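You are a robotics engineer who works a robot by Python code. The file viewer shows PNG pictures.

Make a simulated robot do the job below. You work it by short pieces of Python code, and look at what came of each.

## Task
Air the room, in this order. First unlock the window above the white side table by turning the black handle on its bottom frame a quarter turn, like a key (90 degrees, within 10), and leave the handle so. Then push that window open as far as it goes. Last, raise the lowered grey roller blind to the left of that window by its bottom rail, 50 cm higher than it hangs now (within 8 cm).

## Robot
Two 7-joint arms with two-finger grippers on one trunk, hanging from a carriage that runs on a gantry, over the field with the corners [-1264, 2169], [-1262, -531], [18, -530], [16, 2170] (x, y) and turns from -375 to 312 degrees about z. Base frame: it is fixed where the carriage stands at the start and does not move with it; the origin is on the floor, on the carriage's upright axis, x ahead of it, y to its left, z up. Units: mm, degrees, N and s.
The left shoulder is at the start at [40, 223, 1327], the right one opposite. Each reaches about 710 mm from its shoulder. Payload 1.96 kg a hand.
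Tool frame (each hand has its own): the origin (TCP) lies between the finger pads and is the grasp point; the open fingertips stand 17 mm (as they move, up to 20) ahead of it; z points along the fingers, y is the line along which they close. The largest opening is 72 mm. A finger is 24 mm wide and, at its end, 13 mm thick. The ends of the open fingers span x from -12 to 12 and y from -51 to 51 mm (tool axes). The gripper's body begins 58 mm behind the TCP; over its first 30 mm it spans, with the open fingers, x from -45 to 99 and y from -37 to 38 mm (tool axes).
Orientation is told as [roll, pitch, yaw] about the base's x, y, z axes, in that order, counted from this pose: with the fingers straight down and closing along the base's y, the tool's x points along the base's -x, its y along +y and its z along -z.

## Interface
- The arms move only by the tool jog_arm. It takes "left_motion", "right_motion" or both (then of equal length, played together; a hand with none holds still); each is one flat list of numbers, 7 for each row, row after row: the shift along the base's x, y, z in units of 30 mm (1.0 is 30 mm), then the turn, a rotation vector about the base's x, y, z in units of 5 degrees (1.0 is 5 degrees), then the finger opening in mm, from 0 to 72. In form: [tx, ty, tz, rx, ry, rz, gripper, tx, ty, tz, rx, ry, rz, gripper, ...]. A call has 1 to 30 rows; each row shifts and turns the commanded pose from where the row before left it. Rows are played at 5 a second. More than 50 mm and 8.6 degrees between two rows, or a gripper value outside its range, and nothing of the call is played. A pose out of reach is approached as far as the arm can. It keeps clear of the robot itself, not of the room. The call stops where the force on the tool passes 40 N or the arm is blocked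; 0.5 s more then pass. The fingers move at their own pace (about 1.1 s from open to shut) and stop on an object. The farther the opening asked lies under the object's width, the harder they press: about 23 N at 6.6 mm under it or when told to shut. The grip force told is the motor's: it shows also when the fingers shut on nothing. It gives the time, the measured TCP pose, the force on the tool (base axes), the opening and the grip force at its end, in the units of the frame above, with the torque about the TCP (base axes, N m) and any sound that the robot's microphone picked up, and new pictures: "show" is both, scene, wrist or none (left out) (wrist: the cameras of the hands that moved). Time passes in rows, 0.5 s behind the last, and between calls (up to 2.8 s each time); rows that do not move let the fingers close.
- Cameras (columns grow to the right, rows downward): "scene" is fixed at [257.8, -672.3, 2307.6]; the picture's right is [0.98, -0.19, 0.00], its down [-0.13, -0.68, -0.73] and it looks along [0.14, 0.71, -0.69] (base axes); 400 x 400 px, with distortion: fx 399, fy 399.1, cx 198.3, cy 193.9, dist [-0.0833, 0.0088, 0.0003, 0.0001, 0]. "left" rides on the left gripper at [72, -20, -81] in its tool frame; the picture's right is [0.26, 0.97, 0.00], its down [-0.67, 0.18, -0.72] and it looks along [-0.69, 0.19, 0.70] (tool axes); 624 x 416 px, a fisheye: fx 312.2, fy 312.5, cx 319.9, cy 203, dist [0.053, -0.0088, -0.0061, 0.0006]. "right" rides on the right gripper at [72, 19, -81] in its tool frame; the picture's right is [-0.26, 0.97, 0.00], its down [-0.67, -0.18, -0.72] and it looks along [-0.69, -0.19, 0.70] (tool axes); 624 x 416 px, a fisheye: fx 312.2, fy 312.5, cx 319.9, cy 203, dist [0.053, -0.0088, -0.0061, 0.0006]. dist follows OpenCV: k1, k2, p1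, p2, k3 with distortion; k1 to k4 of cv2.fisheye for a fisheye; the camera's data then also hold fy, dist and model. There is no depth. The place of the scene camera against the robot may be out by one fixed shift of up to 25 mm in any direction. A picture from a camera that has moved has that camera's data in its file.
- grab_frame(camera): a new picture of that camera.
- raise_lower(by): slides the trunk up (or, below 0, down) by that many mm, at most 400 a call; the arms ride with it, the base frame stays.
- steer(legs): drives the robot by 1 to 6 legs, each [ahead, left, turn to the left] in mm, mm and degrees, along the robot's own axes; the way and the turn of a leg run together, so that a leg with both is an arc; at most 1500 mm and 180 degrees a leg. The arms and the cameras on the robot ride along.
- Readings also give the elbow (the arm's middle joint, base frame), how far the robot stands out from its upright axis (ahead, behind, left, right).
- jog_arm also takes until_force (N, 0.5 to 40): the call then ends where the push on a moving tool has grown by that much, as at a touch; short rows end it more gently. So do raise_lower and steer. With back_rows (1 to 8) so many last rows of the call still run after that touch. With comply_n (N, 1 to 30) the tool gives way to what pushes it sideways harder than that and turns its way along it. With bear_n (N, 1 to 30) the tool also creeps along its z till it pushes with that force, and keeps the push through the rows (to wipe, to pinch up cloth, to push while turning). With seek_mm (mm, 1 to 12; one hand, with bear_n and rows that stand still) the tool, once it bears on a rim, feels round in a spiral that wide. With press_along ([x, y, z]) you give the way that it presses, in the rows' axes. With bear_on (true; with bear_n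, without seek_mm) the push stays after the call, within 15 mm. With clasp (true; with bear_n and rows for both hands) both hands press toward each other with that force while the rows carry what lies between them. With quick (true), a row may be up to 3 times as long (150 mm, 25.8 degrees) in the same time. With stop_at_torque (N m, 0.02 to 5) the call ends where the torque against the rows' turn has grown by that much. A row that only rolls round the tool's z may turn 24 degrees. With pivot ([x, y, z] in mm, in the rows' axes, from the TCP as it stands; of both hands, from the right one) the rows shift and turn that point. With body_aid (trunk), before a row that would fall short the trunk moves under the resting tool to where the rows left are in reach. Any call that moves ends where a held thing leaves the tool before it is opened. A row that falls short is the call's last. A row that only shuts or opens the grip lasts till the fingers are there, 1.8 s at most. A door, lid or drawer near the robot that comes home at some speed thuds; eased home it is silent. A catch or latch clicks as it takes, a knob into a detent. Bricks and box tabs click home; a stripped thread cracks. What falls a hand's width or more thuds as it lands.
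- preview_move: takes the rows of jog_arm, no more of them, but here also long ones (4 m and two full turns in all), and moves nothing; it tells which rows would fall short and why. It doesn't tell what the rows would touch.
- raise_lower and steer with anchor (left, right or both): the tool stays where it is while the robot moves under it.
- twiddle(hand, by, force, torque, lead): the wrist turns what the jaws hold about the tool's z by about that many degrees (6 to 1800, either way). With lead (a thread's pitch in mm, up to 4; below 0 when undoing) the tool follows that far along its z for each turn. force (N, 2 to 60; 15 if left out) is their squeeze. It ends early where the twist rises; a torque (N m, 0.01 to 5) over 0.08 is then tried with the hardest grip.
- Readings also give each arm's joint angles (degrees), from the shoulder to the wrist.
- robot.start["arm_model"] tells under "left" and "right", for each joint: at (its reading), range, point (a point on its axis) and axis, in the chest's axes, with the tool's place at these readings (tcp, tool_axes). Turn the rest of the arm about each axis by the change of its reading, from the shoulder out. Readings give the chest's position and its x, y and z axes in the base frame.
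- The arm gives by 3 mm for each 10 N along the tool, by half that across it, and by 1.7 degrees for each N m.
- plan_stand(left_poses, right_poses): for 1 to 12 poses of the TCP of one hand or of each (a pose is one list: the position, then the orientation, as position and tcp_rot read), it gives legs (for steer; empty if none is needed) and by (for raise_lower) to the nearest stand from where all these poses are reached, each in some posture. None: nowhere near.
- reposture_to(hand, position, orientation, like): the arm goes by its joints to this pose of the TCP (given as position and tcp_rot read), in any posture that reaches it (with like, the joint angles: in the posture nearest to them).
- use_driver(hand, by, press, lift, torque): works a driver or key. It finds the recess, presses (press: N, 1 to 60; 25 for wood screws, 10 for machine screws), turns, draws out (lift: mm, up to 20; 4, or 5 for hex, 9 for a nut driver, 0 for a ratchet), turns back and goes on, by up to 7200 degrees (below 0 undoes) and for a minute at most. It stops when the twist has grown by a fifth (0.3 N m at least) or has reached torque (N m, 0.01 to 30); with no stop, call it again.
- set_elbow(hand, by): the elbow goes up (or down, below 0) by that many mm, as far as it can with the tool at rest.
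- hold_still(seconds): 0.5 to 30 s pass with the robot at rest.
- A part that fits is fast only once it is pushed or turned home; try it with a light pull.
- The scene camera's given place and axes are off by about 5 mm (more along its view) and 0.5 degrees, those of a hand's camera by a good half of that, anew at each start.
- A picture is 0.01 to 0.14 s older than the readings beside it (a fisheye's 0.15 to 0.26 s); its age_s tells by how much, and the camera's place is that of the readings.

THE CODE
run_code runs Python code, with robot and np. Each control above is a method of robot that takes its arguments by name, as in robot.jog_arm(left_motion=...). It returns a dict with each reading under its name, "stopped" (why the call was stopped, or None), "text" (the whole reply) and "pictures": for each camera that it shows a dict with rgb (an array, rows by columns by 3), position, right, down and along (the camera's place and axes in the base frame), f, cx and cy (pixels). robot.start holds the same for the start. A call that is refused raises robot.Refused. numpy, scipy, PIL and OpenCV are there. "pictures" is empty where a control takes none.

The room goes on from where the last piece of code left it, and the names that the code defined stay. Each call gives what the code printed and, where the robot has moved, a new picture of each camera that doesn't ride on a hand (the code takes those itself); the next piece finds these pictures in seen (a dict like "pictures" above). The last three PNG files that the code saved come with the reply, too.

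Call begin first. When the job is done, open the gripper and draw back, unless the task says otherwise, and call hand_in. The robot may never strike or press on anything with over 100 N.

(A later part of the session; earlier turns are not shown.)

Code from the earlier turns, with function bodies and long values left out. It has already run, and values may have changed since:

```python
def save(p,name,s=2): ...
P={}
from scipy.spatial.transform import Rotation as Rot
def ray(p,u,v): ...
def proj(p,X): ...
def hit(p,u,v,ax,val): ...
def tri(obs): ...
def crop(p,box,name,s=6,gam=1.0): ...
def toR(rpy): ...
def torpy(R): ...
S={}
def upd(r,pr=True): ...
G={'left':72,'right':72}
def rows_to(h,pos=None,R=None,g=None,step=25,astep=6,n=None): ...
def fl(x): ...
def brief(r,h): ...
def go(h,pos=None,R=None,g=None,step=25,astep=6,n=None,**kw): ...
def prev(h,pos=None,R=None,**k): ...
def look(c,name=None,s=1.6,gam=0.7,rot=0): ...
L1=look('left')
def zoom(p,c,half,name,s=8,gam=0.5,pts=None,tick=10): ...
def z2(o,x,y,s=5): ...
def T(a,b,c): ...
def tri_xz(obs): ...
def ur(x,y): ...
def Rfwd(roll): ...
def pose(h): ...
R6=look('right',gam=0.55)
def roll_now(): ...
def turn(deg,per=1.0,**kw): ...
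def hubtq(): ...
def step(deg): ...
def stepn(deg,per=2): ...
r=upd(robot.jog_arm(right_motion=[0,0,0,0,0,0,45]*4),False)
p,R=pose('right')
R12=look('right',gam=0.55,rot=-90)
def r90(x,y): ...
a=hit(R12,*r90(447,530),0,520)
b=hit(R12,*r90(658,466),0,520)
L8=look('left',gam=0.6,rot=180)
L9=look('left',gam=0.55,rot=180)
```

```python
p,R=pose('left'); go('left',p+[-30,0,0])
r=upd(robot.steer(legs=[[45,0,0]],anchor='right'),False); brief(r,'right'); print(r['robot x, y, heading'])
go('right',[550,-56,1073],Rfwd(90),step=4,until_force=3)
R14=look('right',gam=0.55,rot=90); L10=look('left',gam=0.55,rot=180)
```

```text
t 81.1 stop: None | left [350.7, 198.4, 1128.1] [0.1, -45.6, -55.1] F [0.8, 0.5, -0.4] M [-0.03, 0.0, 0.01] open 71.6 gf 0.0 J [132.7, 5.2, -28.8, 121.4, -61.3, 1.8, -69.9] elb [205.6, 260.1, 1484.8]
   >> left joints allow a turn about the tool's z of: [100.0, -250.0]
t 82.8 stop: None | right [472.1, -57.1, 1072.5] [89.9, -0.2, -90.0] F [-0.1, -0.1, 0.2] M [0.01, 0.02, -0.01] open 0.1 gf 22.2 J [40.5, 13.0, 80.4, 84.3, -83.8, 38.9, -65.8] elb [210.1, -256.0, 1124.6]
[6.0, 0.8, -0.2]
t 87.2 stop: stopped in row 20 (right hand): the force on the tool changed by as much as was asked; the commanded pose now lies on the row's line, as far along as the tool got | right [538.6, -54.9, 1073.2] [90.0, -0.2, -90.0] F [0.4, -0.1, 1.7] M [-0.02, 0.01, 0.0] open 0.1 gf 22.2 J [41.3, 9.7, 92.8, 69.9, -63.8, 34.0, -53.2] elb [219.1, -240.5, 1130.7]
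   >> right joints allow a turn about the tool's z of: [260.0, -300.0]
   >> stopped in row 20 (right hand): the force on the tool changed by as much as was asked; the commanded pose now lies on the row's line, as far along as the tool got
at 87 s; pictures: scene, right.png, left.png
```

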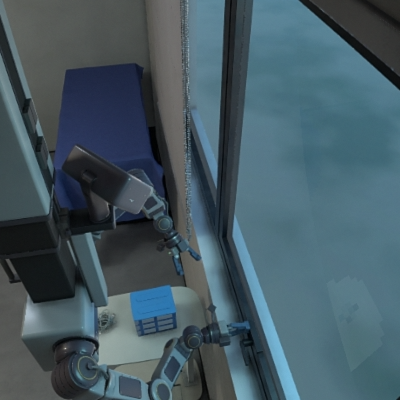

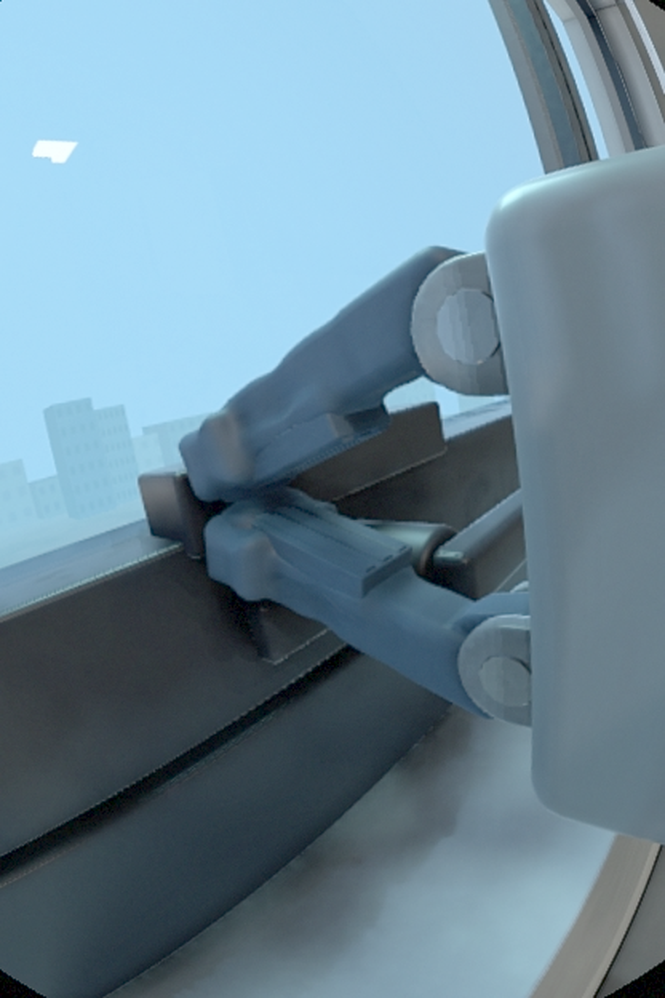

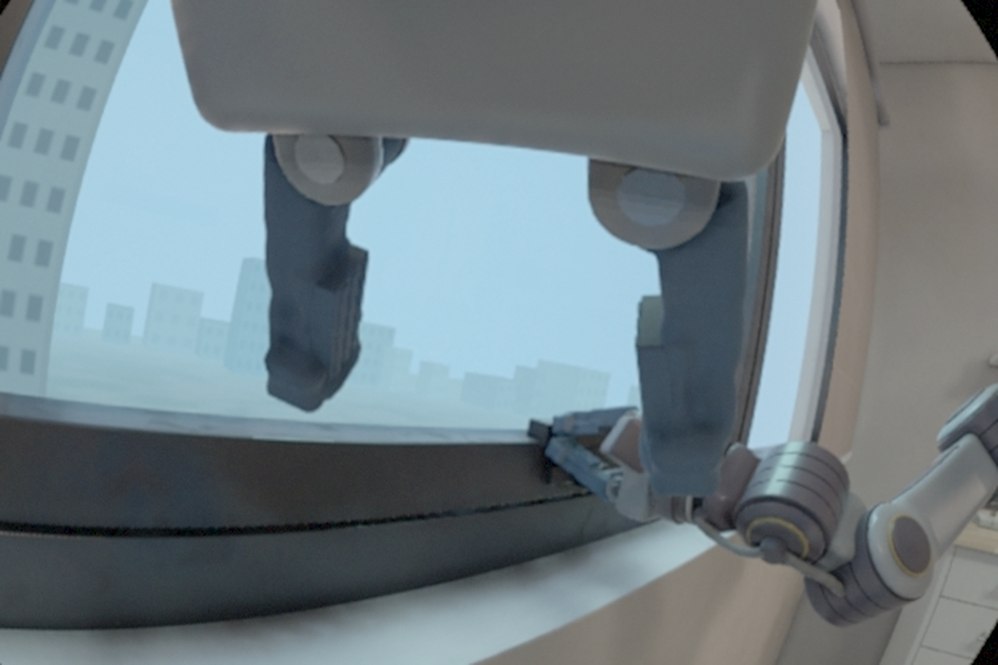

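```python
X0=538.6;Z0=1073.2
def push(dx,lim=20):
    p,R=pose('right'); d0=p[0]-X0; d1=d0+dx
    dz=(d1**2-max(d0,0)**2)/(2*1040)
    n=int(np.ceil(dx/4))
    r=robot.jog_arm(right_motion=fl([dx/n/30,0,dz/n/30,0,0,0,0]*n+[0]*14),until_force=lim); upd(r,False); brief(r,'right'); return r
for i in range(3):
    r=push(20)
    if r['stopped'] or np.linalg.norm(r['right_force'])>25: break
R15=look('right',gam=0.55,rot=90); L11=look('left',gam=0.55,rot=180)
```

```text
t 88.9 stop: None | right [552.9, -55.2, 1072.3] [90.1, -0.2, -90.0] F [-12.7, -0.5, 3.5] M [0.01, -0.17, 0.0] open 0.1 gf 22.3 J [42.7, 8.2, 93.9, 65.1, -60.2, 33.0, -49.4] elb [223.9, -233.4, 1133.8]
   >> right joints allow a turn about the tool's z of: [260.0, -290.0]
t 90.4 stop: None | right [573.1, -55.5, 1072.1] [90.1, -0.1, -90.0] F [-14.0, -0.3, 1.9] M [-0.03, -0.13, 0.03] open 0.1 gf 22.4 J [44.4, 6.2, 95.2, 59.0, -55.8, 31.3, -45.0] elb [230.5, -225.6, 1140.2]
   >> right joints allow a turn about the tool's z of: [250.0, -290.0]
t 92.0 stop: None | right [592.5, -54.5, 1071.3] [90.0, 0.0, -90.1] F [-14.5, -1.1, -1.9] M [0.05, -0.09, -0.04] open 0.1 gf 22.2 J [46.2, 3.6, 96.6, 51.9, -51.4, 29.3, -40.8] elb [237.1, -212.9, 1145.8]
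   >> right joints allow a turn about the tool's z of: [250.0, -280.0]
at 92 s; pictures: scene, right.png, left.png
```

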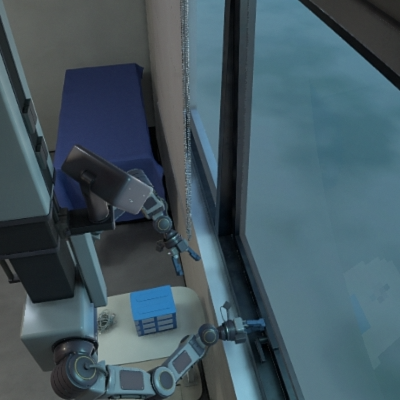

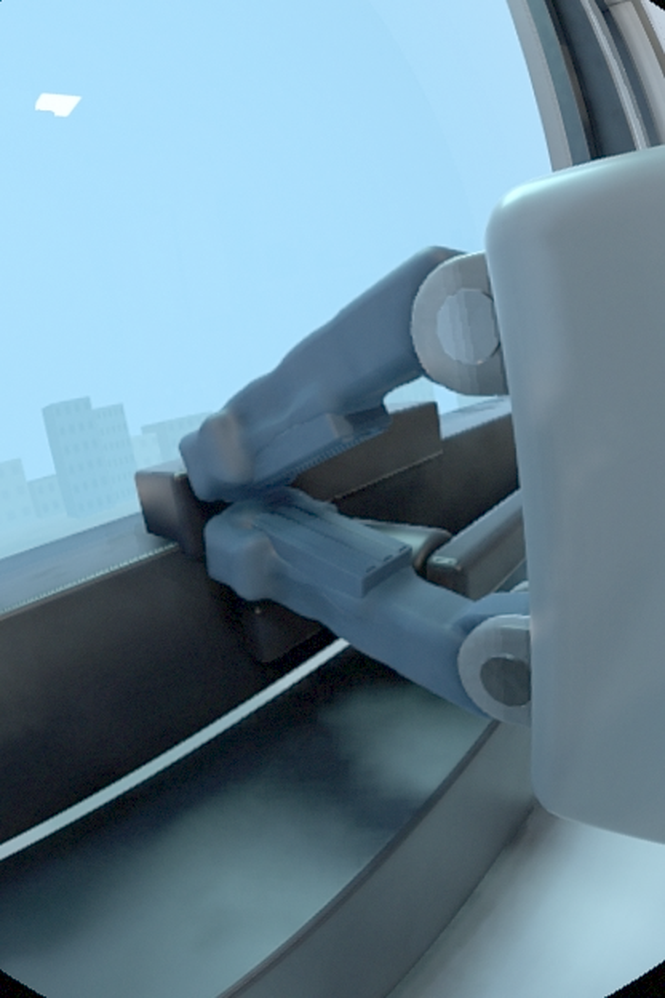

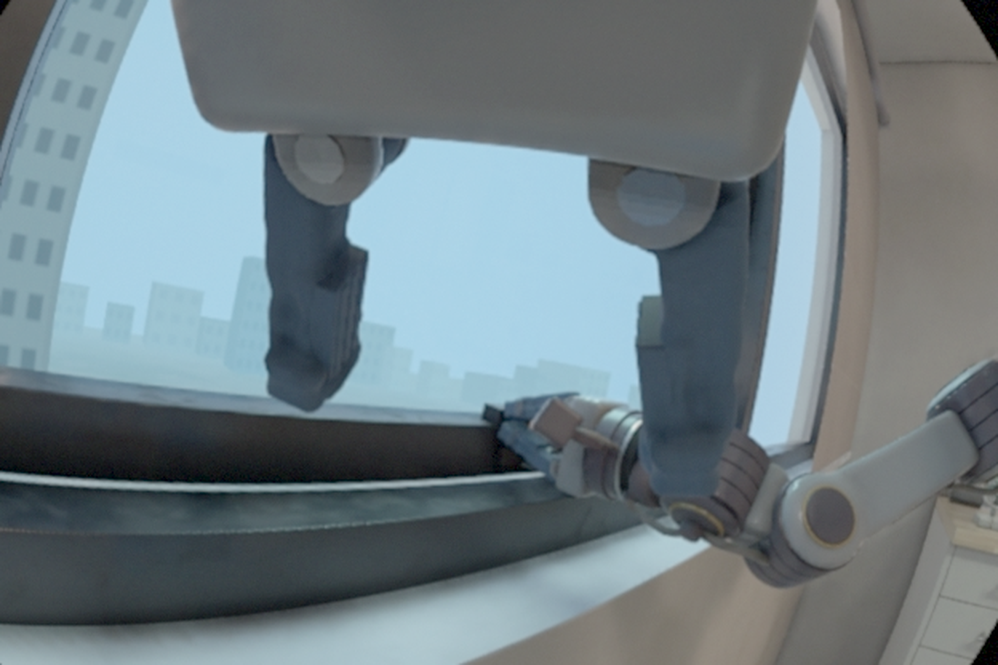

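```python
r=upd(robot.jog_arm(right_motion=fl([-4/30,0,0,0,0,0,0]*3)),False); brief(r,'right')
r=upd(robot.steer(legs=[[0,0,30]],anchor='right'),False); brief(r,'right'); brief(r,'left'); print(r['robot x, y, heading'])
prev('right',[760,-55,1095],step=10)
```

```text
t 93.2 stop: None | right [588.0, -54.3, 1074.1] [90.1, -0.1, -90.1] F [0.2, 0.2, -0.3] M [-0.01, 0.01, -0.04] open 0.1 gf 21.8 J [45.8, 5.0, 95.8, 55.4, -53.0, 30.7, -42.4] elb [237.8, -216.8, 1143.0]
   >> right joints allow a turn about the tool's z of: [250.0, -280.0]
t 98.1 stop: None | right [588.0, -48.7, 1074.0] [90.0, 0.0, -89.2] F [0.2, 0.0, -0.6] M [-0.01, 0.01, -0.03] open 0.1 gf 21.6 J [32.3, 41.8, 99.9, 89.2, -84.0, 42.5, -57.6] elb [332.9, -245.5, 1148.3]
t 98.1 stop: None | left [240.5, 369.5, 1131.3] [0.0, -45.5, -24.4] F [0.7, 0.2, 0.0] M [0.03, -0.02, 0.0] open 71.6 gf 0.0 J [132.6, 5.3, -28.8, 121.3, -61.3, 1.7, -69.9] elb [87.0, 348.3, 1480.4]
[4.8, 0.1, 30.3]
every row is in reach
at 98 s; pictures: scene
```

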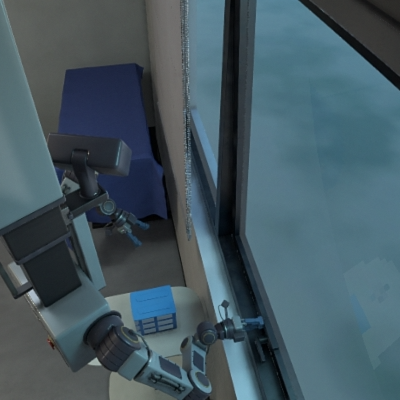

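```python
Rp=Rot.from_rotvec([0,8,0],degrees=True).as_matrix()@Rfwd(90)
go('right',[586,-56,1074],Rp,astep=2)
r=push(16,25)
for i in range(3):
    if r['stopped'] or np.linalg.norm(r['right_force'])>25: break
    r=push(20,12)
R16=look('right',gam=0.55,rot=90)
```

```text
t 99.6 stop: None | right [584.6, -55.1, 1074.1] [82.0, 0.1, -89.8] F [-0.5, -0.2, 0.6] M [-0.01, 0.01, -0.03] open 0.1 gf 22.0 J [26.8, 44.6, 110.6, 97.8, -77.0, 47.8, -61.3] elb [324.4, -266.3, 1145.3]
   >> right joints allow a turn about the tool's z of: [250.0, -110.0]
t 100.9 stop: None | right [595.8, -55.7, 1075.3] [82.2, 0.2, -89.7] F [-15.1, 0.4, 5.2] M [-0.01, -0.21, 0.04] open 0.1 gf 22.0 J [26.7, 44.6, 113.1, 95.8, -72.4, 47.1, -58.3] elb [322.4, -263.2, 1149.0]
   >> right joints allow a turn about the tool's z of: [240.0, -350.0]
t 102.5 stop: None | right [613.1, -54.7, 1075.1] [81.9, 0.2, -89.6] F [-17.7, 1.2, 1.5] M [0.0, -0.13, -0.01] open 0.1 gf 22.1 J [28.5, 45.2, 114.4, 92.5, -65.8, 47.6, -52.7] elb [329.9, -262.4, 1151.4]
   >> right joints allow a turn about the tool's z of: [240.0, -350.0]
t 104.1 stop: None | right [633.7, -54.4, 1075.8] [81.7, 0.2, -89.6] F [-18.1, 0.6, 0.7] M [0.05, -0.1, 0.0] open 0.1 gf 22.0 J [30.2, 45.3, 115.8, 88.8, -59.2, 47.2, -47.5] elb [330.7, -257.7, 1159.9]
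   >> right joints allow a turn about the tool's z of: [230.0, -350.0]
t 105.7 stop: None | right [652.4, -55.0, 1076.7] [81.6, 0.2, -89.5] F [-19.2, 1.7, -1.1] M [0.05, -0.11, 0.02] open 0.1 gf 21.4 J [32.1, 45.0, 117.4, 84.6, -52.7, 46.1, -42.8] elb [339.8, -256.3, 1159.9]
   >> right joints allow a turn about the tool's z of: [230.0, -340.0]
at 106 s; pictures: scene, right.png
```

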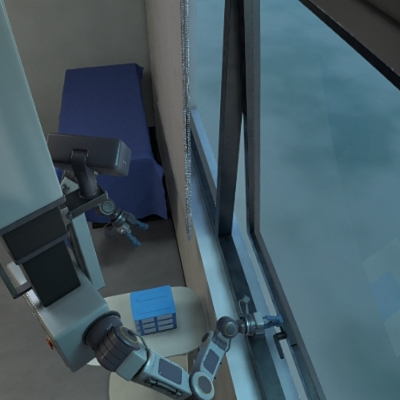

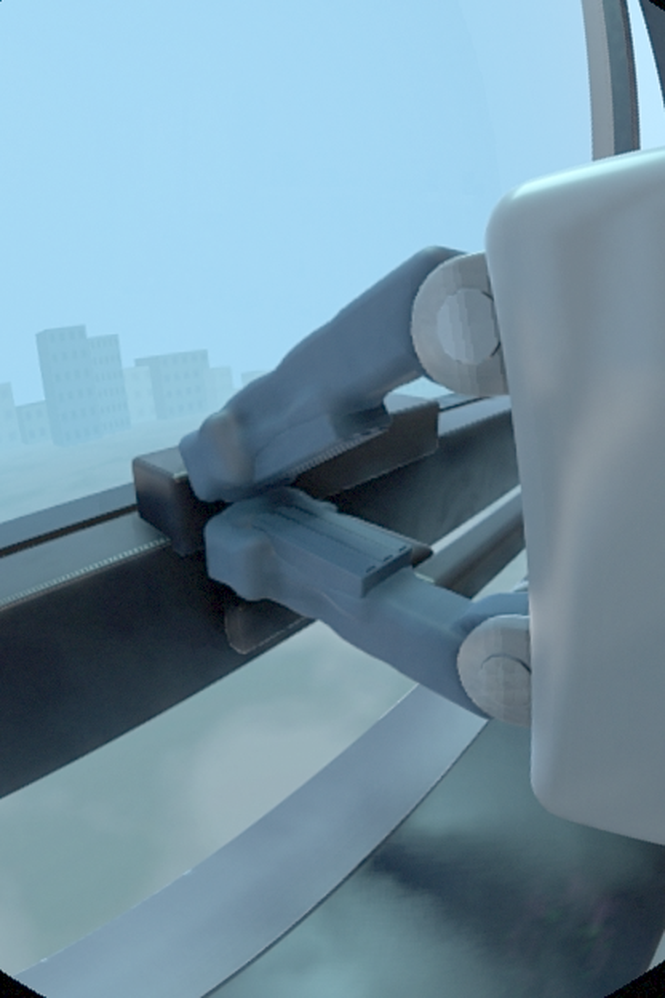

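```python
for i in range(3):
    r=push(20,9)
    if r['stopped'] or np.linalg.norm(r['right_force'])>28: break
R17=look('right',gam=0.55,rot=90)
```

```text
t 107.6 stop: stopped in row 7 (right hand): the force on the tool changed by as much as was asked; the commanded pose now lies on the row's line, as far along as the tool got | right [667.2, -55.1, 1077.9] [81.9, 0.0, -90.0] F [-8.7, -1.8, -3.1] M [-0.02, -0.02, -0.01] open 0.1 gf 21.8 J [33.9, 43.9, 117.7, 80.9, -49.8, 45.5, -40.6] elb [343.8, -248.1, 1164.0]
   >> right joints allow a turn about the tool's z of: [230.0, -340.0]
   >> stopped in row 7 (right hand): the force on the tool changed by as much as was asked; the commanded pose now lies on the row's line, as far along as the tool got
at 108 s; pictures: scene, right.png
```

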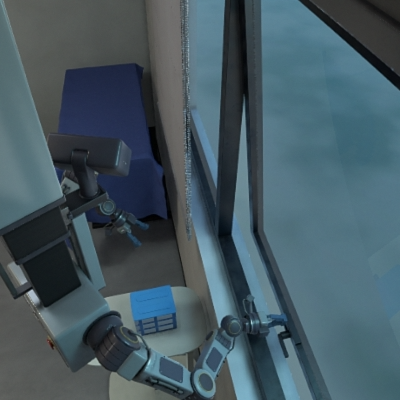

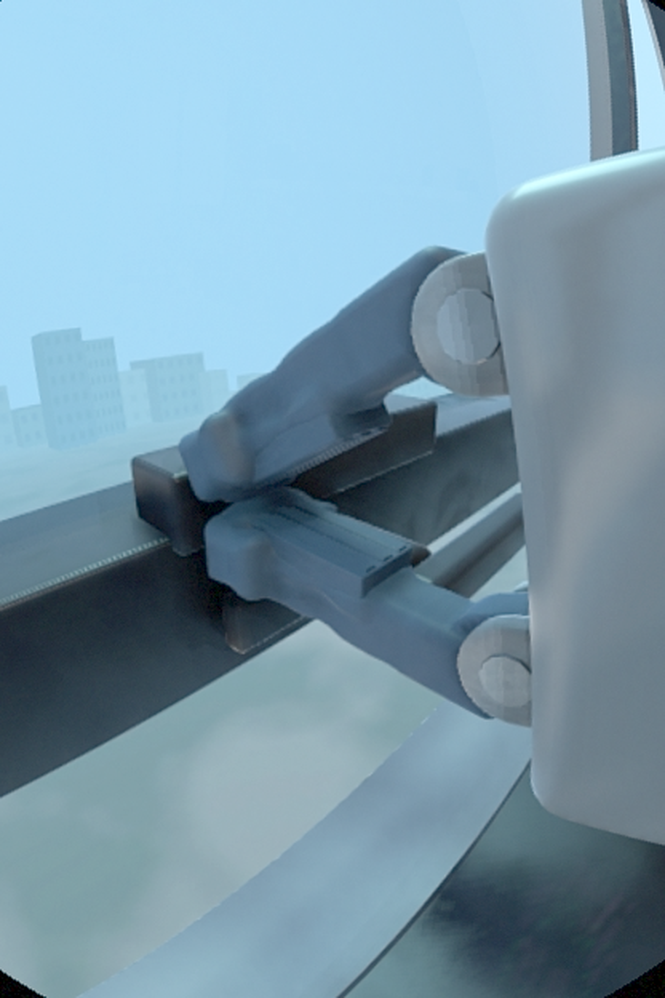

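```python
for i in range(8):
    r=upd(robot.jog_arm(right_motion=fl([2/30,0,0.25/30,0,0,0,0]+[0]*21)),False)
    print(r['right_position'],r['right_force'],r['right_moment'],r['stopped'])
    if r['stopped'] or np.linalg.norm(r['right_force'])>30: break
```

```text
[667.3, -55.1, 1077.9] [-16.0, -3.1, -2.0] [0.02, -0.1, -0.05] None
[667.3, -55.1, 1077.9] [-17.5, -4.1, -0.6] [0.01, -0.07, -0.04] None
[667.4, -55.1, 1077.9] [-23.1, -4.2, 1.2] [0.0, -0.14, -0.04] None
[667.4, -55.1, 1077.8] [-29.9, -4.3, 3.3] [-0.02, -0.24, -0.06] None
at 111 s; pictures: scene
```

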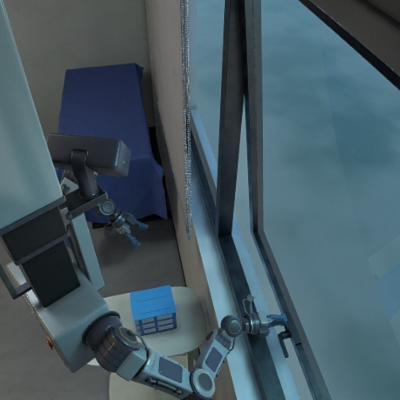

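```python
go('right',[640,-55,1082],step=5)
R18=look('right','a',gam=0.55,rot=90)
go('right',[575,-55,1095],step=12)
R19=look('right','b',gam=0.55,rot=90)
r=upd(robot.hold_still(seconds=5),False)
R20=look('right','c',gam=0.55,rot=90)
print(np.abs(R19['rgb'].astype(float)-R20['rgb']).mean())
```

```text
t 112.9 stop: None | right [652.9, -54.0, 1085.2] [82.1, 0.1, -90.0] F [0.5, -0.8, -0.8] M [-0.03, -0.02, -0.02] open 0.1 gf 22.4 J [33.4, 45.4, 115.4, 86.0, -55.0, 48.1, -44.1] elb [344.5, -255.6, 1165.9]
   >> right joints allow a turn about the tool's z of: [230.0, -340.0]
t 115.6 stop: None | right [574.6, -56.5, 1095.0] [82.1, 0.1, -90.0] F [0.0, 0.1, 0.0] M [0.0, 0.0, 0.0] open 0.1 gf 21.5 J [25.5, 44.6, 113.4, 103.7, -81.5, 48.3, -69.8] elb [319.6, -265.3, 1147.0]
   >> right joints allow a turn about the tool's z of: [250.0, -100.0]
4.7895170734714005
at 121 s; pictures: scene, a.png, b.png, c.png
```

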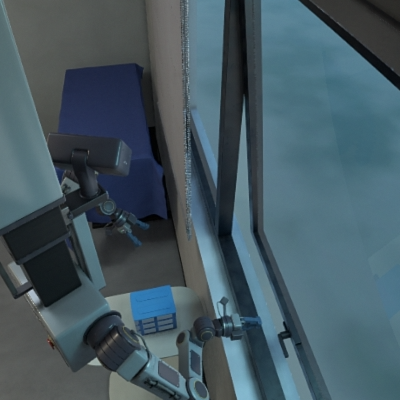

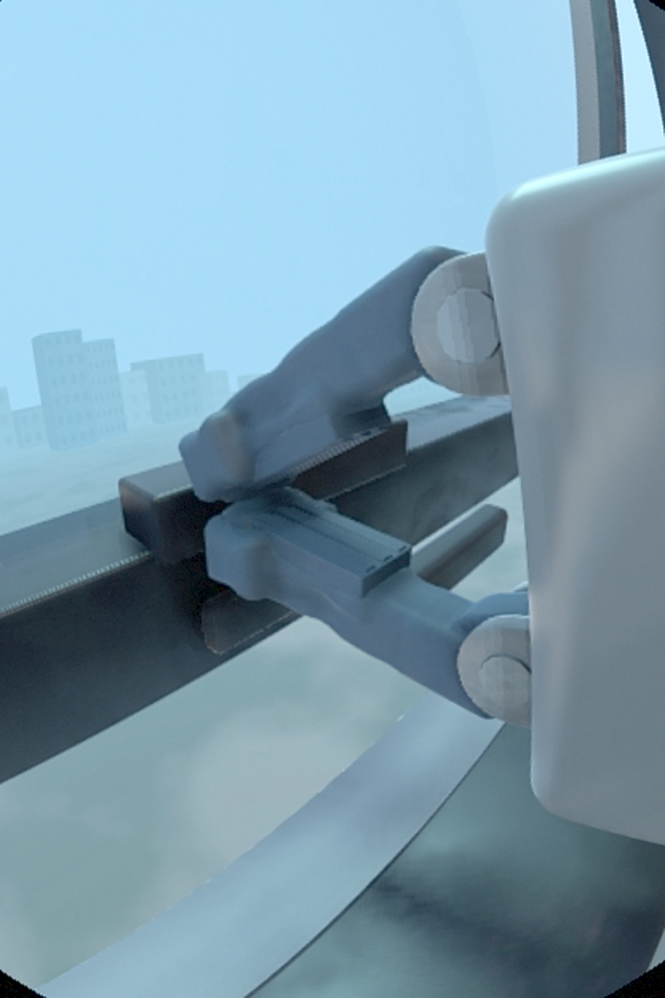

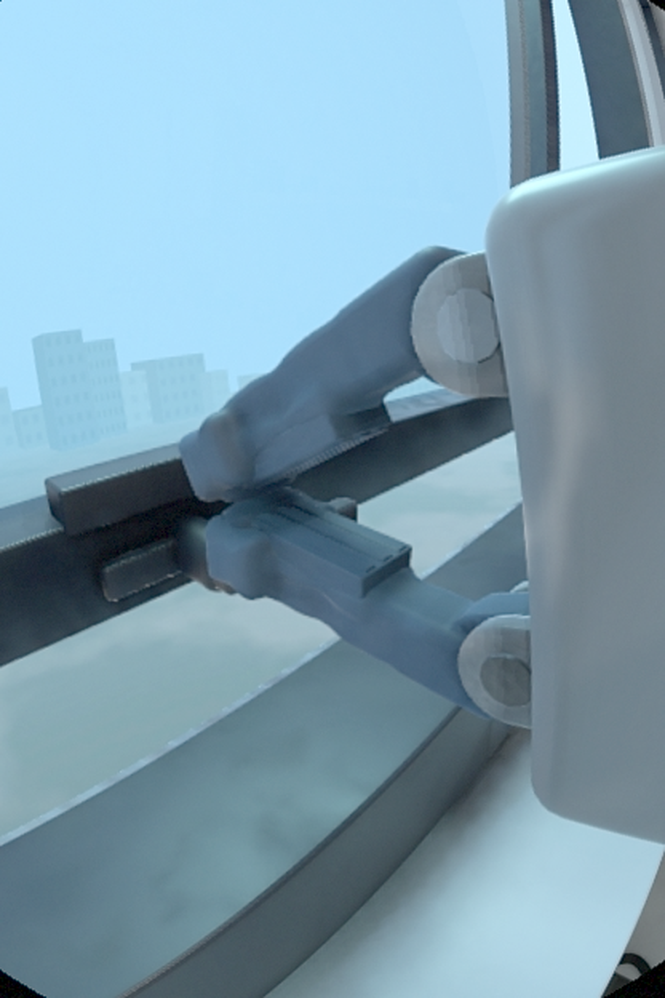

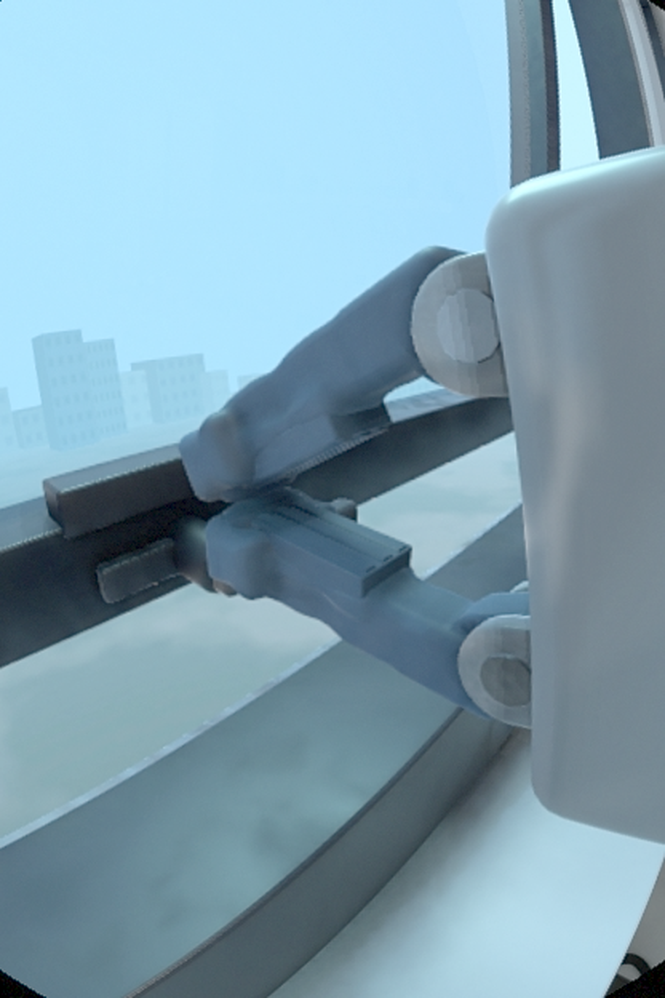

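```python
SC_open=seen['scene']
def drive(dx,dy,dth=0,**kw):
    th=np.radians(S['robot x, y, heading'][2])
    a=dx*np.cos(th)+dy*np.sin(th); l=-dx*np.sin(th)+dy*np.cos(th)
    r=upd(robot.steer(legs=[[float(a),float(l),float(dth)]],**kw),False); print(r['robot x, y, heading']); brief(r,'right'); brief(r,'left'); return r
drive(-200,0)
R21=look('right','a',gam=0.55,rot=90)
drive(-200,0)
drive(0,0,-30.3)
go('left',[60,330,1150],toR([0,-45,20]))
L12=look('left',gam=0.6,rot=180)
```

```text
[-187.1, 0.9, 30.3]
t 122.4 stop: None | right [381.1, -54.0, 1096.3] [82.1, 0.1, -90.0] F [0.3, -0.8, 0.0] M [0.03, 0.0, -0.01] open 0.1 gf 22.3 J [25.5, 44.6, 113.4, 103.7, -81.5, 48.3, -69.8] elb [126.2, -263.9, 1146.0]
t 122.4 stop: None | left [46.5, 371.3, 1128.9] [0.1, -45.5, -24.5] F [-0.8, 0.9, -0.6] M [-0.01, -0.04, -0.03] open 71.6 gf 0.1 J [132.5, 5.3, -28.7, 121.3, -61.3, 1.7, -70.0] elb [-108.6, 349.9, 1483.0]
[-390.5, 2.6, 30.0]
t 124.3 stop: None | right [180.3, -56.2, 1095.2] [82.1, 0.1, -90.2] F [0.0, -0.7, 0.1] M [-0.02, -0.02, 0.0] open 0.1 gf 21.9 J [25.5, 44.6, 113.4, 103.7, -81.5, 48.3, -69.8] elb [-75.3, -263.6, 1149.7]
t 124.3 stop: None | left [-154.6, 371.0, 1128.9] [0.0, -45.4, -24.6] F [0.7, 0.0, -0.3] M [-0.03, 0.0, -0.01] open 71.6 gf 0.0 J [132.5, 5.3, -28.7, 121.3, -61.3, 1.7, -70.0] elb [-305.7, 352.6, 1482.5]
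[-384.8, 2.5, -0.4]
t 126.0 stop: None | right [70.9, -339.0, 1095.3] [82.1, 0.1, -120.9] F [-0.5, -0.9, 0.4] M [-0.03, -0.01, -0.01] open 0.1 gf 22.4 J [25.5, 44.8, 113.3, 103.8, -81.3, 48.3, -69.7] elb [-255.7, -388.4, 1147.3]
t 126.0 stop: None | left [1.8, 198.2, 1129.7] [0.0, -45.5, -55.3] F [0.1, -0.1, 0.1] M [0.0, 0.01, 0.01] open 71.6 gf 0.1 J [132.5, 5.2, -28.7, 121.3, -61.3, 1.7, -69.9] elb [-141.9, 261.0, 1483.7]
t 129.2 stop: None | left [61.2, 329.4, 1149.9] [-0.1, -45.3, 20.2] F [0.0, -0.6, 0.2] M [0.01, 0.01, 0.0] open 71.6 gf 0.0 J [138.7, -10.8, -22.8, 122.5, -10.4, 24.3, 18.5] elb [-157.0, 184.2, 1502.2]
   >> left joints allow a turn about the tool's z of: [90.0, -180.0]
at 129 s; pictures: scene, a.png, left.png
```

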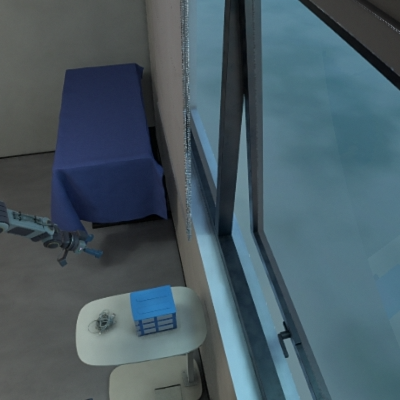

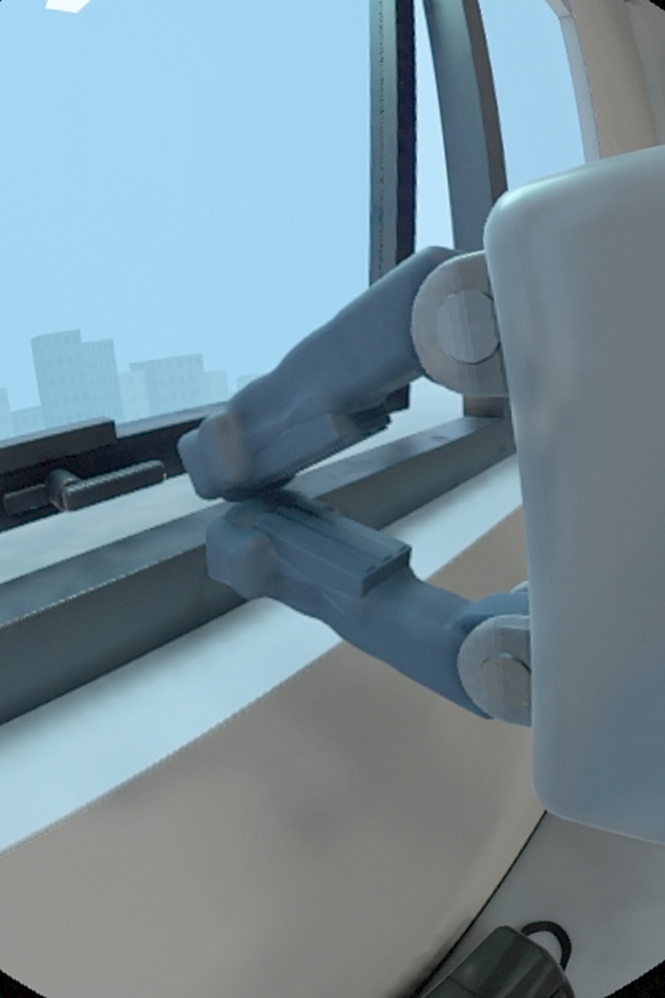

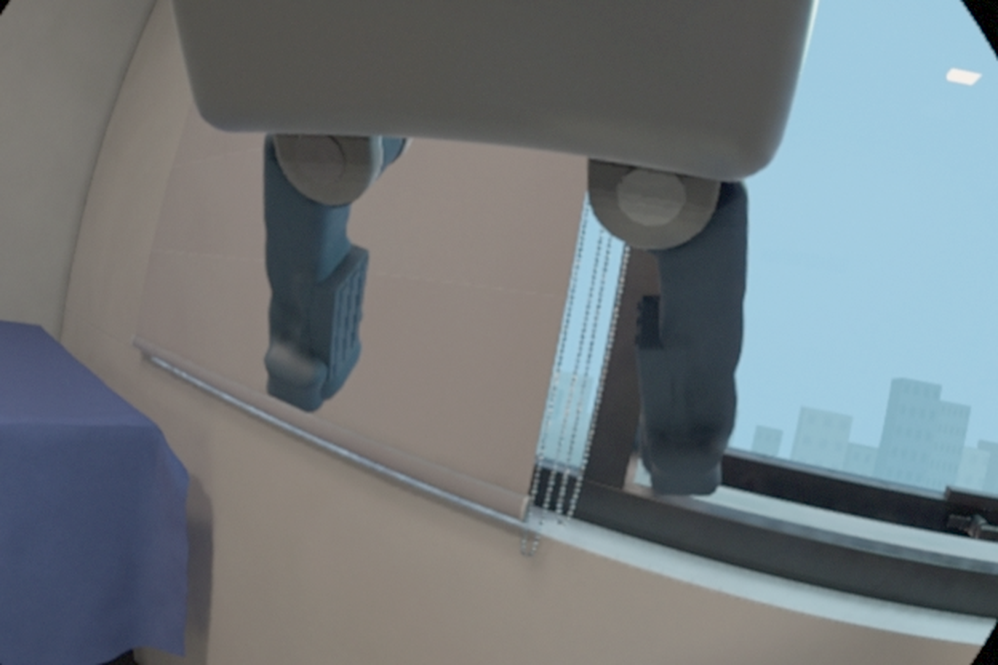

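```python
E,res=tri([(P['left'],922/1.6,440/1.6),(L1,655/1.6,183/1.6),(L12,*ur(527,507))]);print('near end',E,res)
print('far end',hit(L12,*ur(135,343),0,E[0]),hit(L12,*ur(135,343),2,E[2]))
sc=seen['scene']
print('bed corner',tri([(L12,*ur(157,425)),(sc,153,158)]))
for z in (650,750,850): print(z,hit(sc,153,158,2,z),hit(sc,58,165,2,z),hit(sc,136,64,2,z))
drive(0,500)
go('left',[130,850,1100],toR([0,-45,0]))
L13=look('left',gam=0.6,rot=180)
```

```text
near end [443.3 466.5 988.6] [0.9, 4.5, 3.9]
far end [ 443.3 1554.   984.9] [ 433.  1526.2  988.6]
bed corner (array([ 337.2, 1114.5,  905.5]), [1.3, 1.3])
650 [ 350.7 1441.8  650. ] [-276.5 1488.9  650. ] [ 339.6 2883.3  650. ]
750 [ 345.1 1314.3  750. ] [-244.3 1358.5  750. ] [ 334.6 2668.8  750. ]
850 [ 339.5 1186.7  850. ] [-212.1 1228.1  850. ] [ 329.7 2454.3  850. ]
[-389.2, 495.2, -0.4]
t 132.0 stop: None | right [72.1, 153.3, 1094.7] [82.2, 0.3, -120.9] F [0.3, 0.2, 0.3] M [0.0, -0.03, 0.01] open 0.1 gf 21.9 J [25.5, 44.5, 113.3, 103.6, -81.5, 48.3, -69.7] elb [-255.8, 106.9, 1145.0]
t 132.0 stop: None | left [61.6, 823.7, 1152.0] [0.1, -45.3, 19.9] F [0.0, 0.2, 0.0] M [-0.01, 0.0, -0.01] open 71.6 gf 0.1 J [138.6, -10.9, -22.8, 122.5, -10.3, 24.3, 18.4] elb [-158.4, 675.1, 1505.5]
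t 133.3 stop: None | left [129.4, 848.2, 1098.4] [0.2, -44.8, -0.1] F [-0.1, -1.1, 0.8] M [0.03, 0.01, -0.02] open 71.6 gf 0.1 J [121.3, 5.5, -28.7, 96.4, -30.4, 19.0, -8.5] elb [-114.2, 751.7, 1439.7]
   >> left joints allow a turn about the tool's z of: [360.0, -230.0]
at 133 s; pictures: scene, left.png
```

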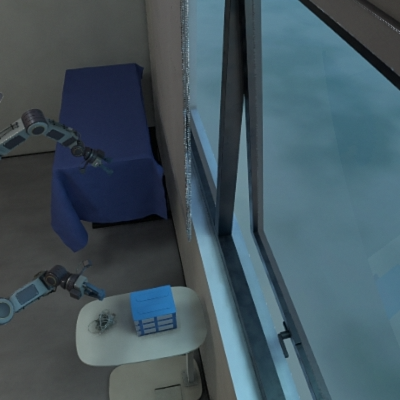

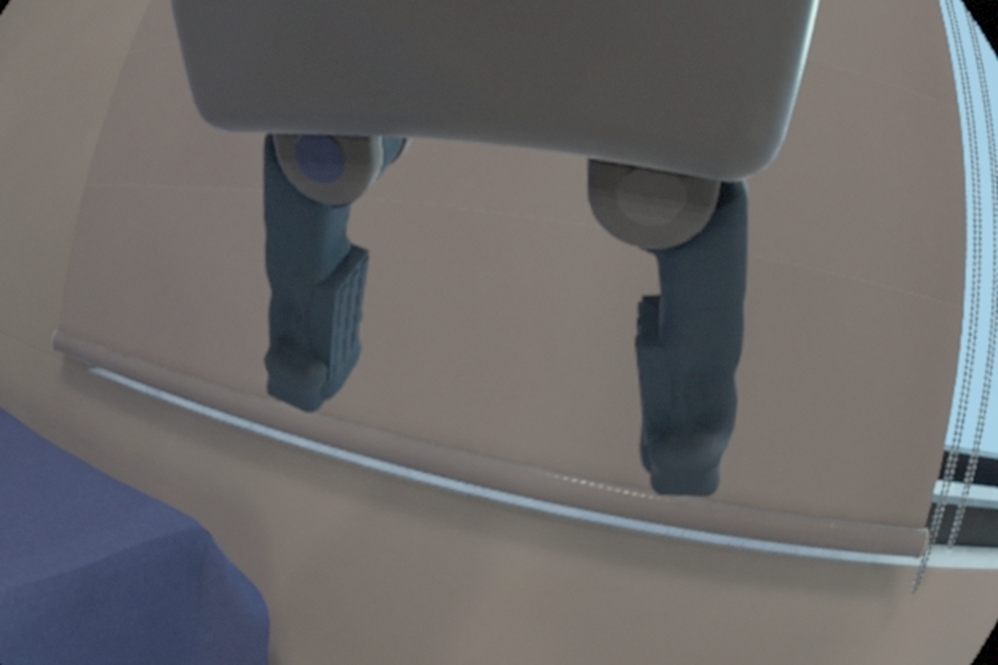

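```python
print('near',tri([(P['left'],922/1.6,440/1.6),(L12,*ur(527,507)),(L13,*ur(925,543))]),'far',tri([(L12,*ur(135,343)),(L13,*ur(56,341))]),'bed',tri([(L12,*ur(157,425)),(L13,*ur(205,530))]))
drive(190,0)
go('left',[330,850,1030],toR([0,-45,0]))
L14=look('left','a',gam=0.7,rot=180)
go('left',[330,850,1150],toR([0,-15,0]))
L15=look('left','b',gam=0.7,rot=180)
go('right',[300,380,1050],toR([0,-45,45]),g=72,astep=8)
R22=look('right','c',gam=0.7,rot=180)
```

```text
near (array([436.3, 462.1, 991.8]), [4.4, 4.9, 4.2]) far (array([ 402.6, 1444.6,  999.1]), [0.4, 0.4]) bed (array([ 322.6, 1080.9,  913.2]), [1.7, 1.7])
[-200.8, 494.3, -0.5]
t 135.1 stop: None | right [260.2, 151.1, 1095.5] [82.2, 0.2, -121.0] F [-0.4, -0.6, 0.5] M [0.0, 0.01, 0.03] open 0.1 gf 22.1 J [25.5, 44.6, 113.3, 103.6, -81.4, 48.3, -69.7] elb [-66.6, 105.1, 1145.6]
t 135.1 stop: None | left [319.1, 847.1, 1098.6] [0.2, -44.8, -0.2] F [-0.2, 0.4, 0.5] M [-0.01, 0.02, -0.02] open 71.6 gf 0.0 J [121.2, 5.5, -28.7, 96.3, -30.4, 19.1, -8.5] elb [73.9, 751.6, 1439.1]
t 136.2 stop: None | left [330.9, 850.2, 1029.4] [0.2, -44.8, -0.2] F [0.2, 0.4, 0.2] M [-0.02, -0.01, -0.01] open 71.6 gf 0.0 J [107.8, 8.9, -24.4, 85.2, -27.3, 22.4, -6.9] elb [93.6, 764.8, 1382.9]
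   >> left joints allow a turn about the tool's z of: [350.0, -240.0]
t 138.0 stop: None | left [329.4, 851.1, 1150.5] [-0.1, -15.2, 0.0] F [-0.1, 0.5, -0.5] M [-0.01, -0.03, -0.02] open 71.6 gf 0.0 J [123.5, 6.7, -28.6, 70.5, -30.9, -35.2, 3.9] elb [67.4, 756.9, 1447.6]
   >> left joints allow a turn about the tool's z of: [220.0, -250.0]
t 142.2 stop: None | right [300.1, 379.8, 1050.7] [-0.2, -44.9, 45.1] F [-0.5, -0.4, 0.2] M [0.01, 0.0, 0.03] open 71.9 gf 0.2 J [71.4, 42.1, 92.4, 91.5, 33.9, 11.5, -98.5] elb [35.6, 114.9, 1258.6]
   >> right joints allow a turn about the tool's z of: [290.0, -150.0]
at 142 s; pictures: scene, a.png, b.png, c.png
```

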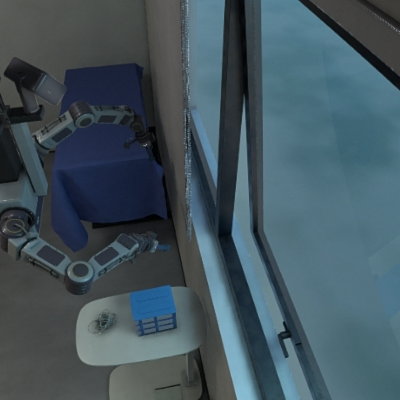

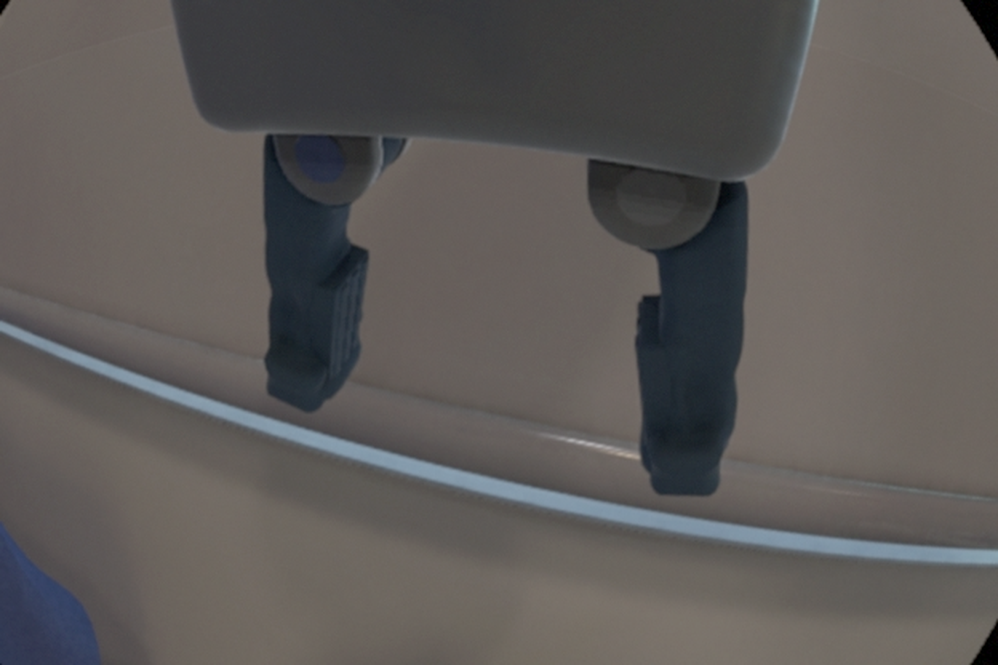

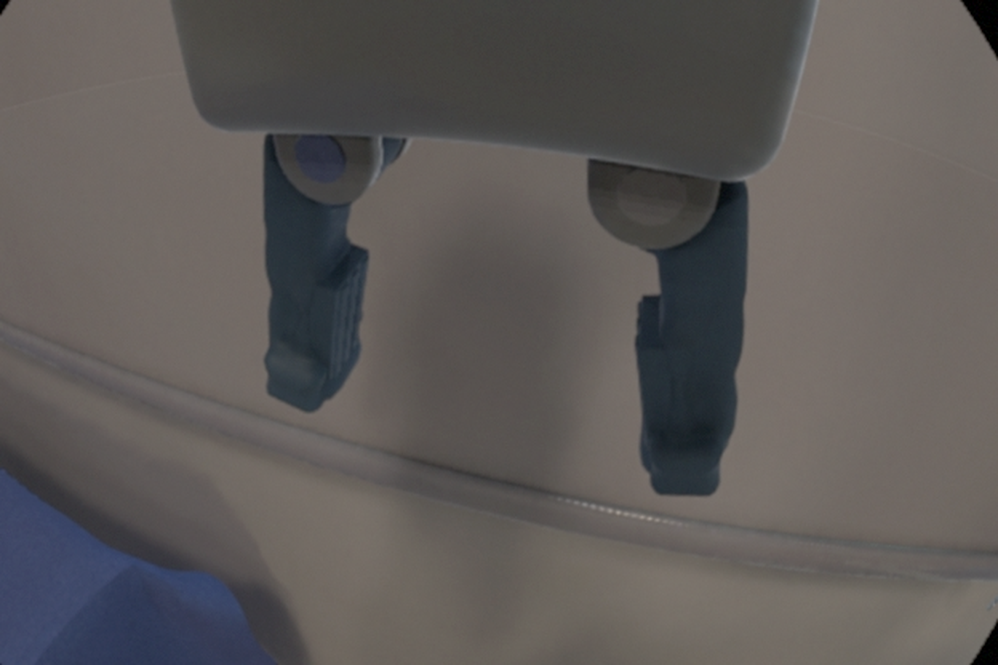

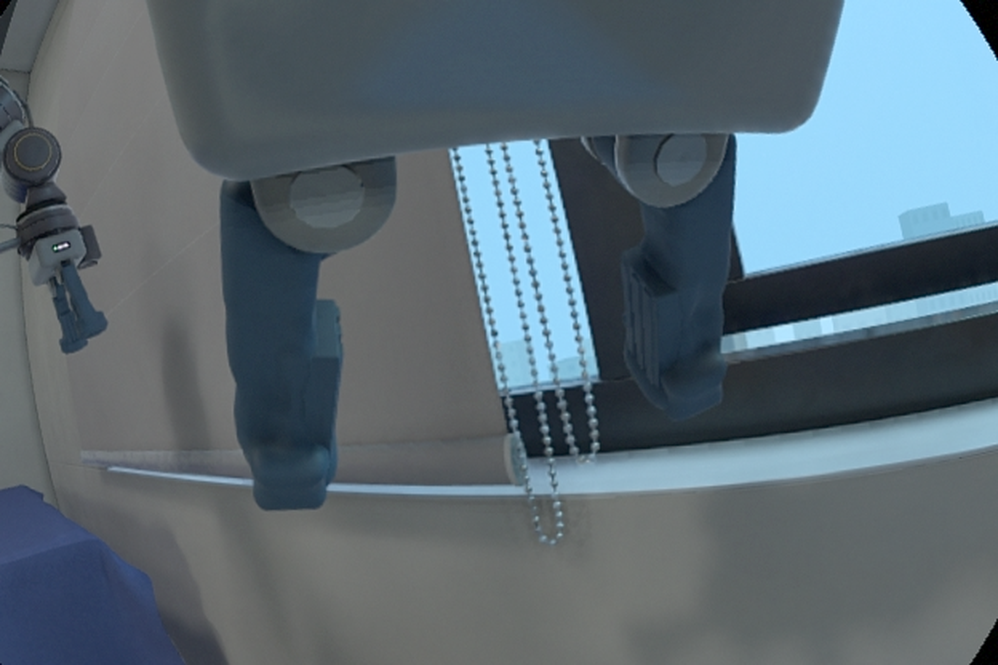

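```python
zoom(R22,ur(515,460),35,'a.png',s=12,gam=0.6)
zoom(P['left'],(922/1.6,440/1.6),35,'b.png',s=12,gam=0.6)
print('top',tri_xz([(L14,*ur(500,415)),(L15,*ur(500,480)),(L13,*ur(500,462))]))
print('bot',tri_xz([(L14,*ur(500,478)),(L15,*ur(500,513)),(L13,*ur(500,490))]))
print('end',tri([(P['left'],922/1.6,440/1.6),(R22,*ur(515,460))]))
```

```text
a.png origin 266 93 scale 12
b.png origin 541 240 scale 12
top (array([ 440.5, 1001.5]), [1.4, 0.2, 1.6])
bot (array([439.3, 975.3]), [0.4, 0.0, 0.4])
end (array([448.3, 476.2, 983.8]), [1.8, 1.8])
at 142 s; pictures: a.png, b.png
```

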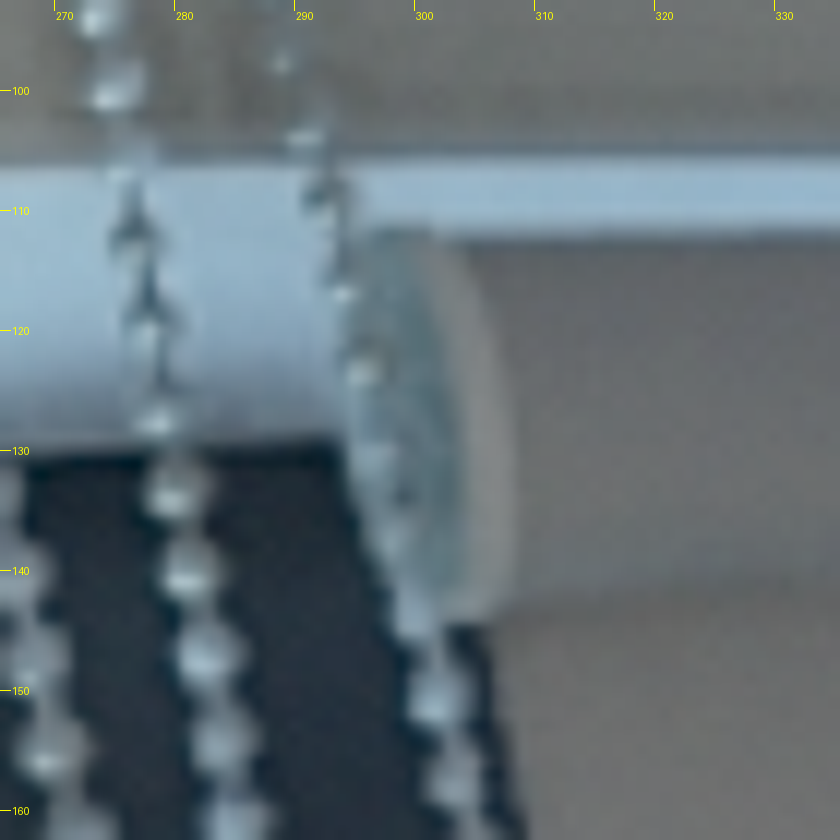

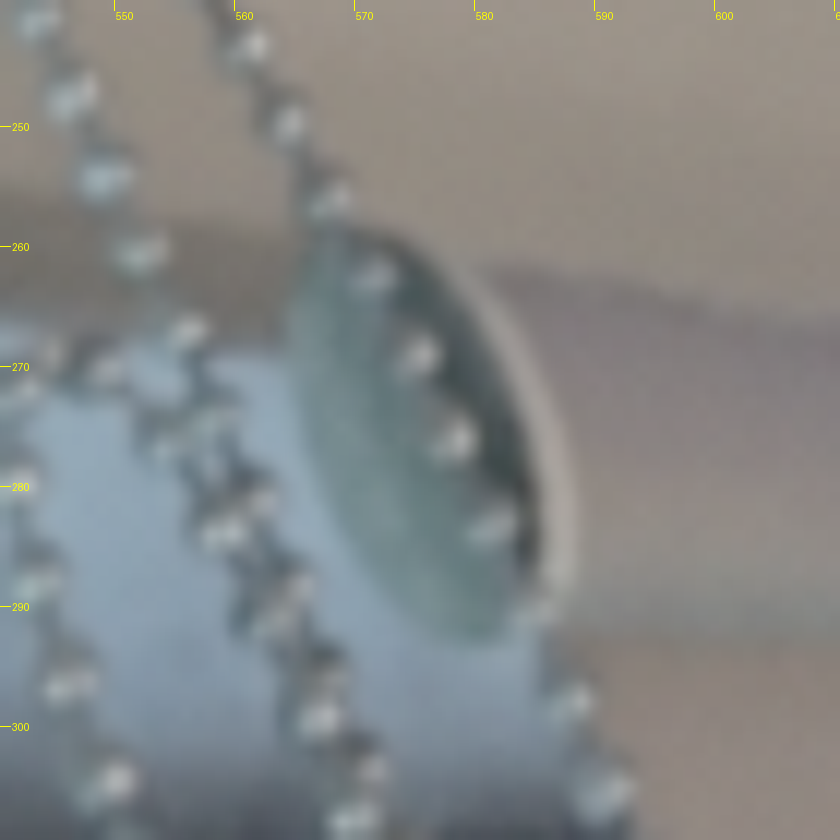

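```python
print('sill edge',tri_xz([(P['left'],500/1.6,366/1.6),(L14,*ur(500,500)),(L13,*ur(500,502)),(L9,*ur(500,642))]))
print('sill edge R',tri_xz([(P['right'],500/1.6,420/1.6),(R22,*ur(650,492)),(R6,520/1.6,423/1.6)]))
go('left',[280,800,1150],toR([0,-45,0]))
go('right',[260,300,1100],toR([0,-45,45]))
drive(20,190)
r=upd(robot.raise_lower(by=-130),False); brief(r,'left'); print(r['chest position'])
Rl=toR([0,-98,0])
prev('left',[380,930,945],Rl)
L16=look('left',gam=0.7,rot=180)
```

```text
sill edge (array([474.7, 953.5]), [2.1, 0.3, 0.2, 1.7])
sill edge R (array([481.8, 949.7]), [1.3, 0.8, 0.5])
t 143.7 stop: None | left [280.3, 800.1, 1149.0] [-0.3, -45.0, 0.2] F [1.2, -0.6, 0.6] M [-0.04, -0.01, 0.0] open 71.6 gf 0.1 J [135.1, -4.6, -28.4, 115.1, -30.5, 21.9, -7.3] elb [44.2, 709.5, 1495.7]
   >> left joints allow a turn about the tool's z of: [170.0, -210.0]
t 145.3 stop: None | right [259.5, 299.6, 1097.9] [0.1, -45.4, 45.3] F [-0.7, -0.1, 0.6] M [-0.03, -0.02, -0.04] open 71.9 gf 0.0 J [76.8, 62.2, 93.1, 106.9, 38.0, 4.6, -97.2] elb [-20.9, 51.9, 1293.6]
   >> right joints allow a turn about the tool's z of: [280.0, -80.0]
[-186.8, 685.2, -0.9]
t 147.1 stop: None | right [277.2, 490.3, 1097.7] [0.1, -45.3, 45.3] F [1.0, 0.1, 0.9] M [0.02, 0.0, -0.01] open 71.9 gf 0.0 J [76.8, 62.2, 93.1, 106.9, 38.0, 4.5, -97.2] elb [-4.8, 241.9, 1297.1]
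t 147.1 stop: None | left [298.5, 989.1, 1149.1] [-0.3, -45.0, 0.2] F [0.9, -0.1, -0.3] M [-0.01, -0.03, -0.01] open 71.6 gf 0.0 J [135.1, -4.5, -28.4, 114.9, -30.5, 21.6, -7.3] elb [61.9, 899.0, 1495.8]
t 149.4 stop: None | left [298.0, 990.2, 1019.4] [-0.3, -45.0, 0.2] F [-0.5, -0.3, 0.6] M [0.02, -0.02, -0.03] open 71.6 gf 0.0 J [134.8, -4.4, -28.3, 114.9, -30.5, 21.9, -7.3] elb [63.6, 896.4, 1370.2]
[-181.3, 685.1, 1199.1]
every row is in reach
at 149 s; pictures: scene, left.png
```

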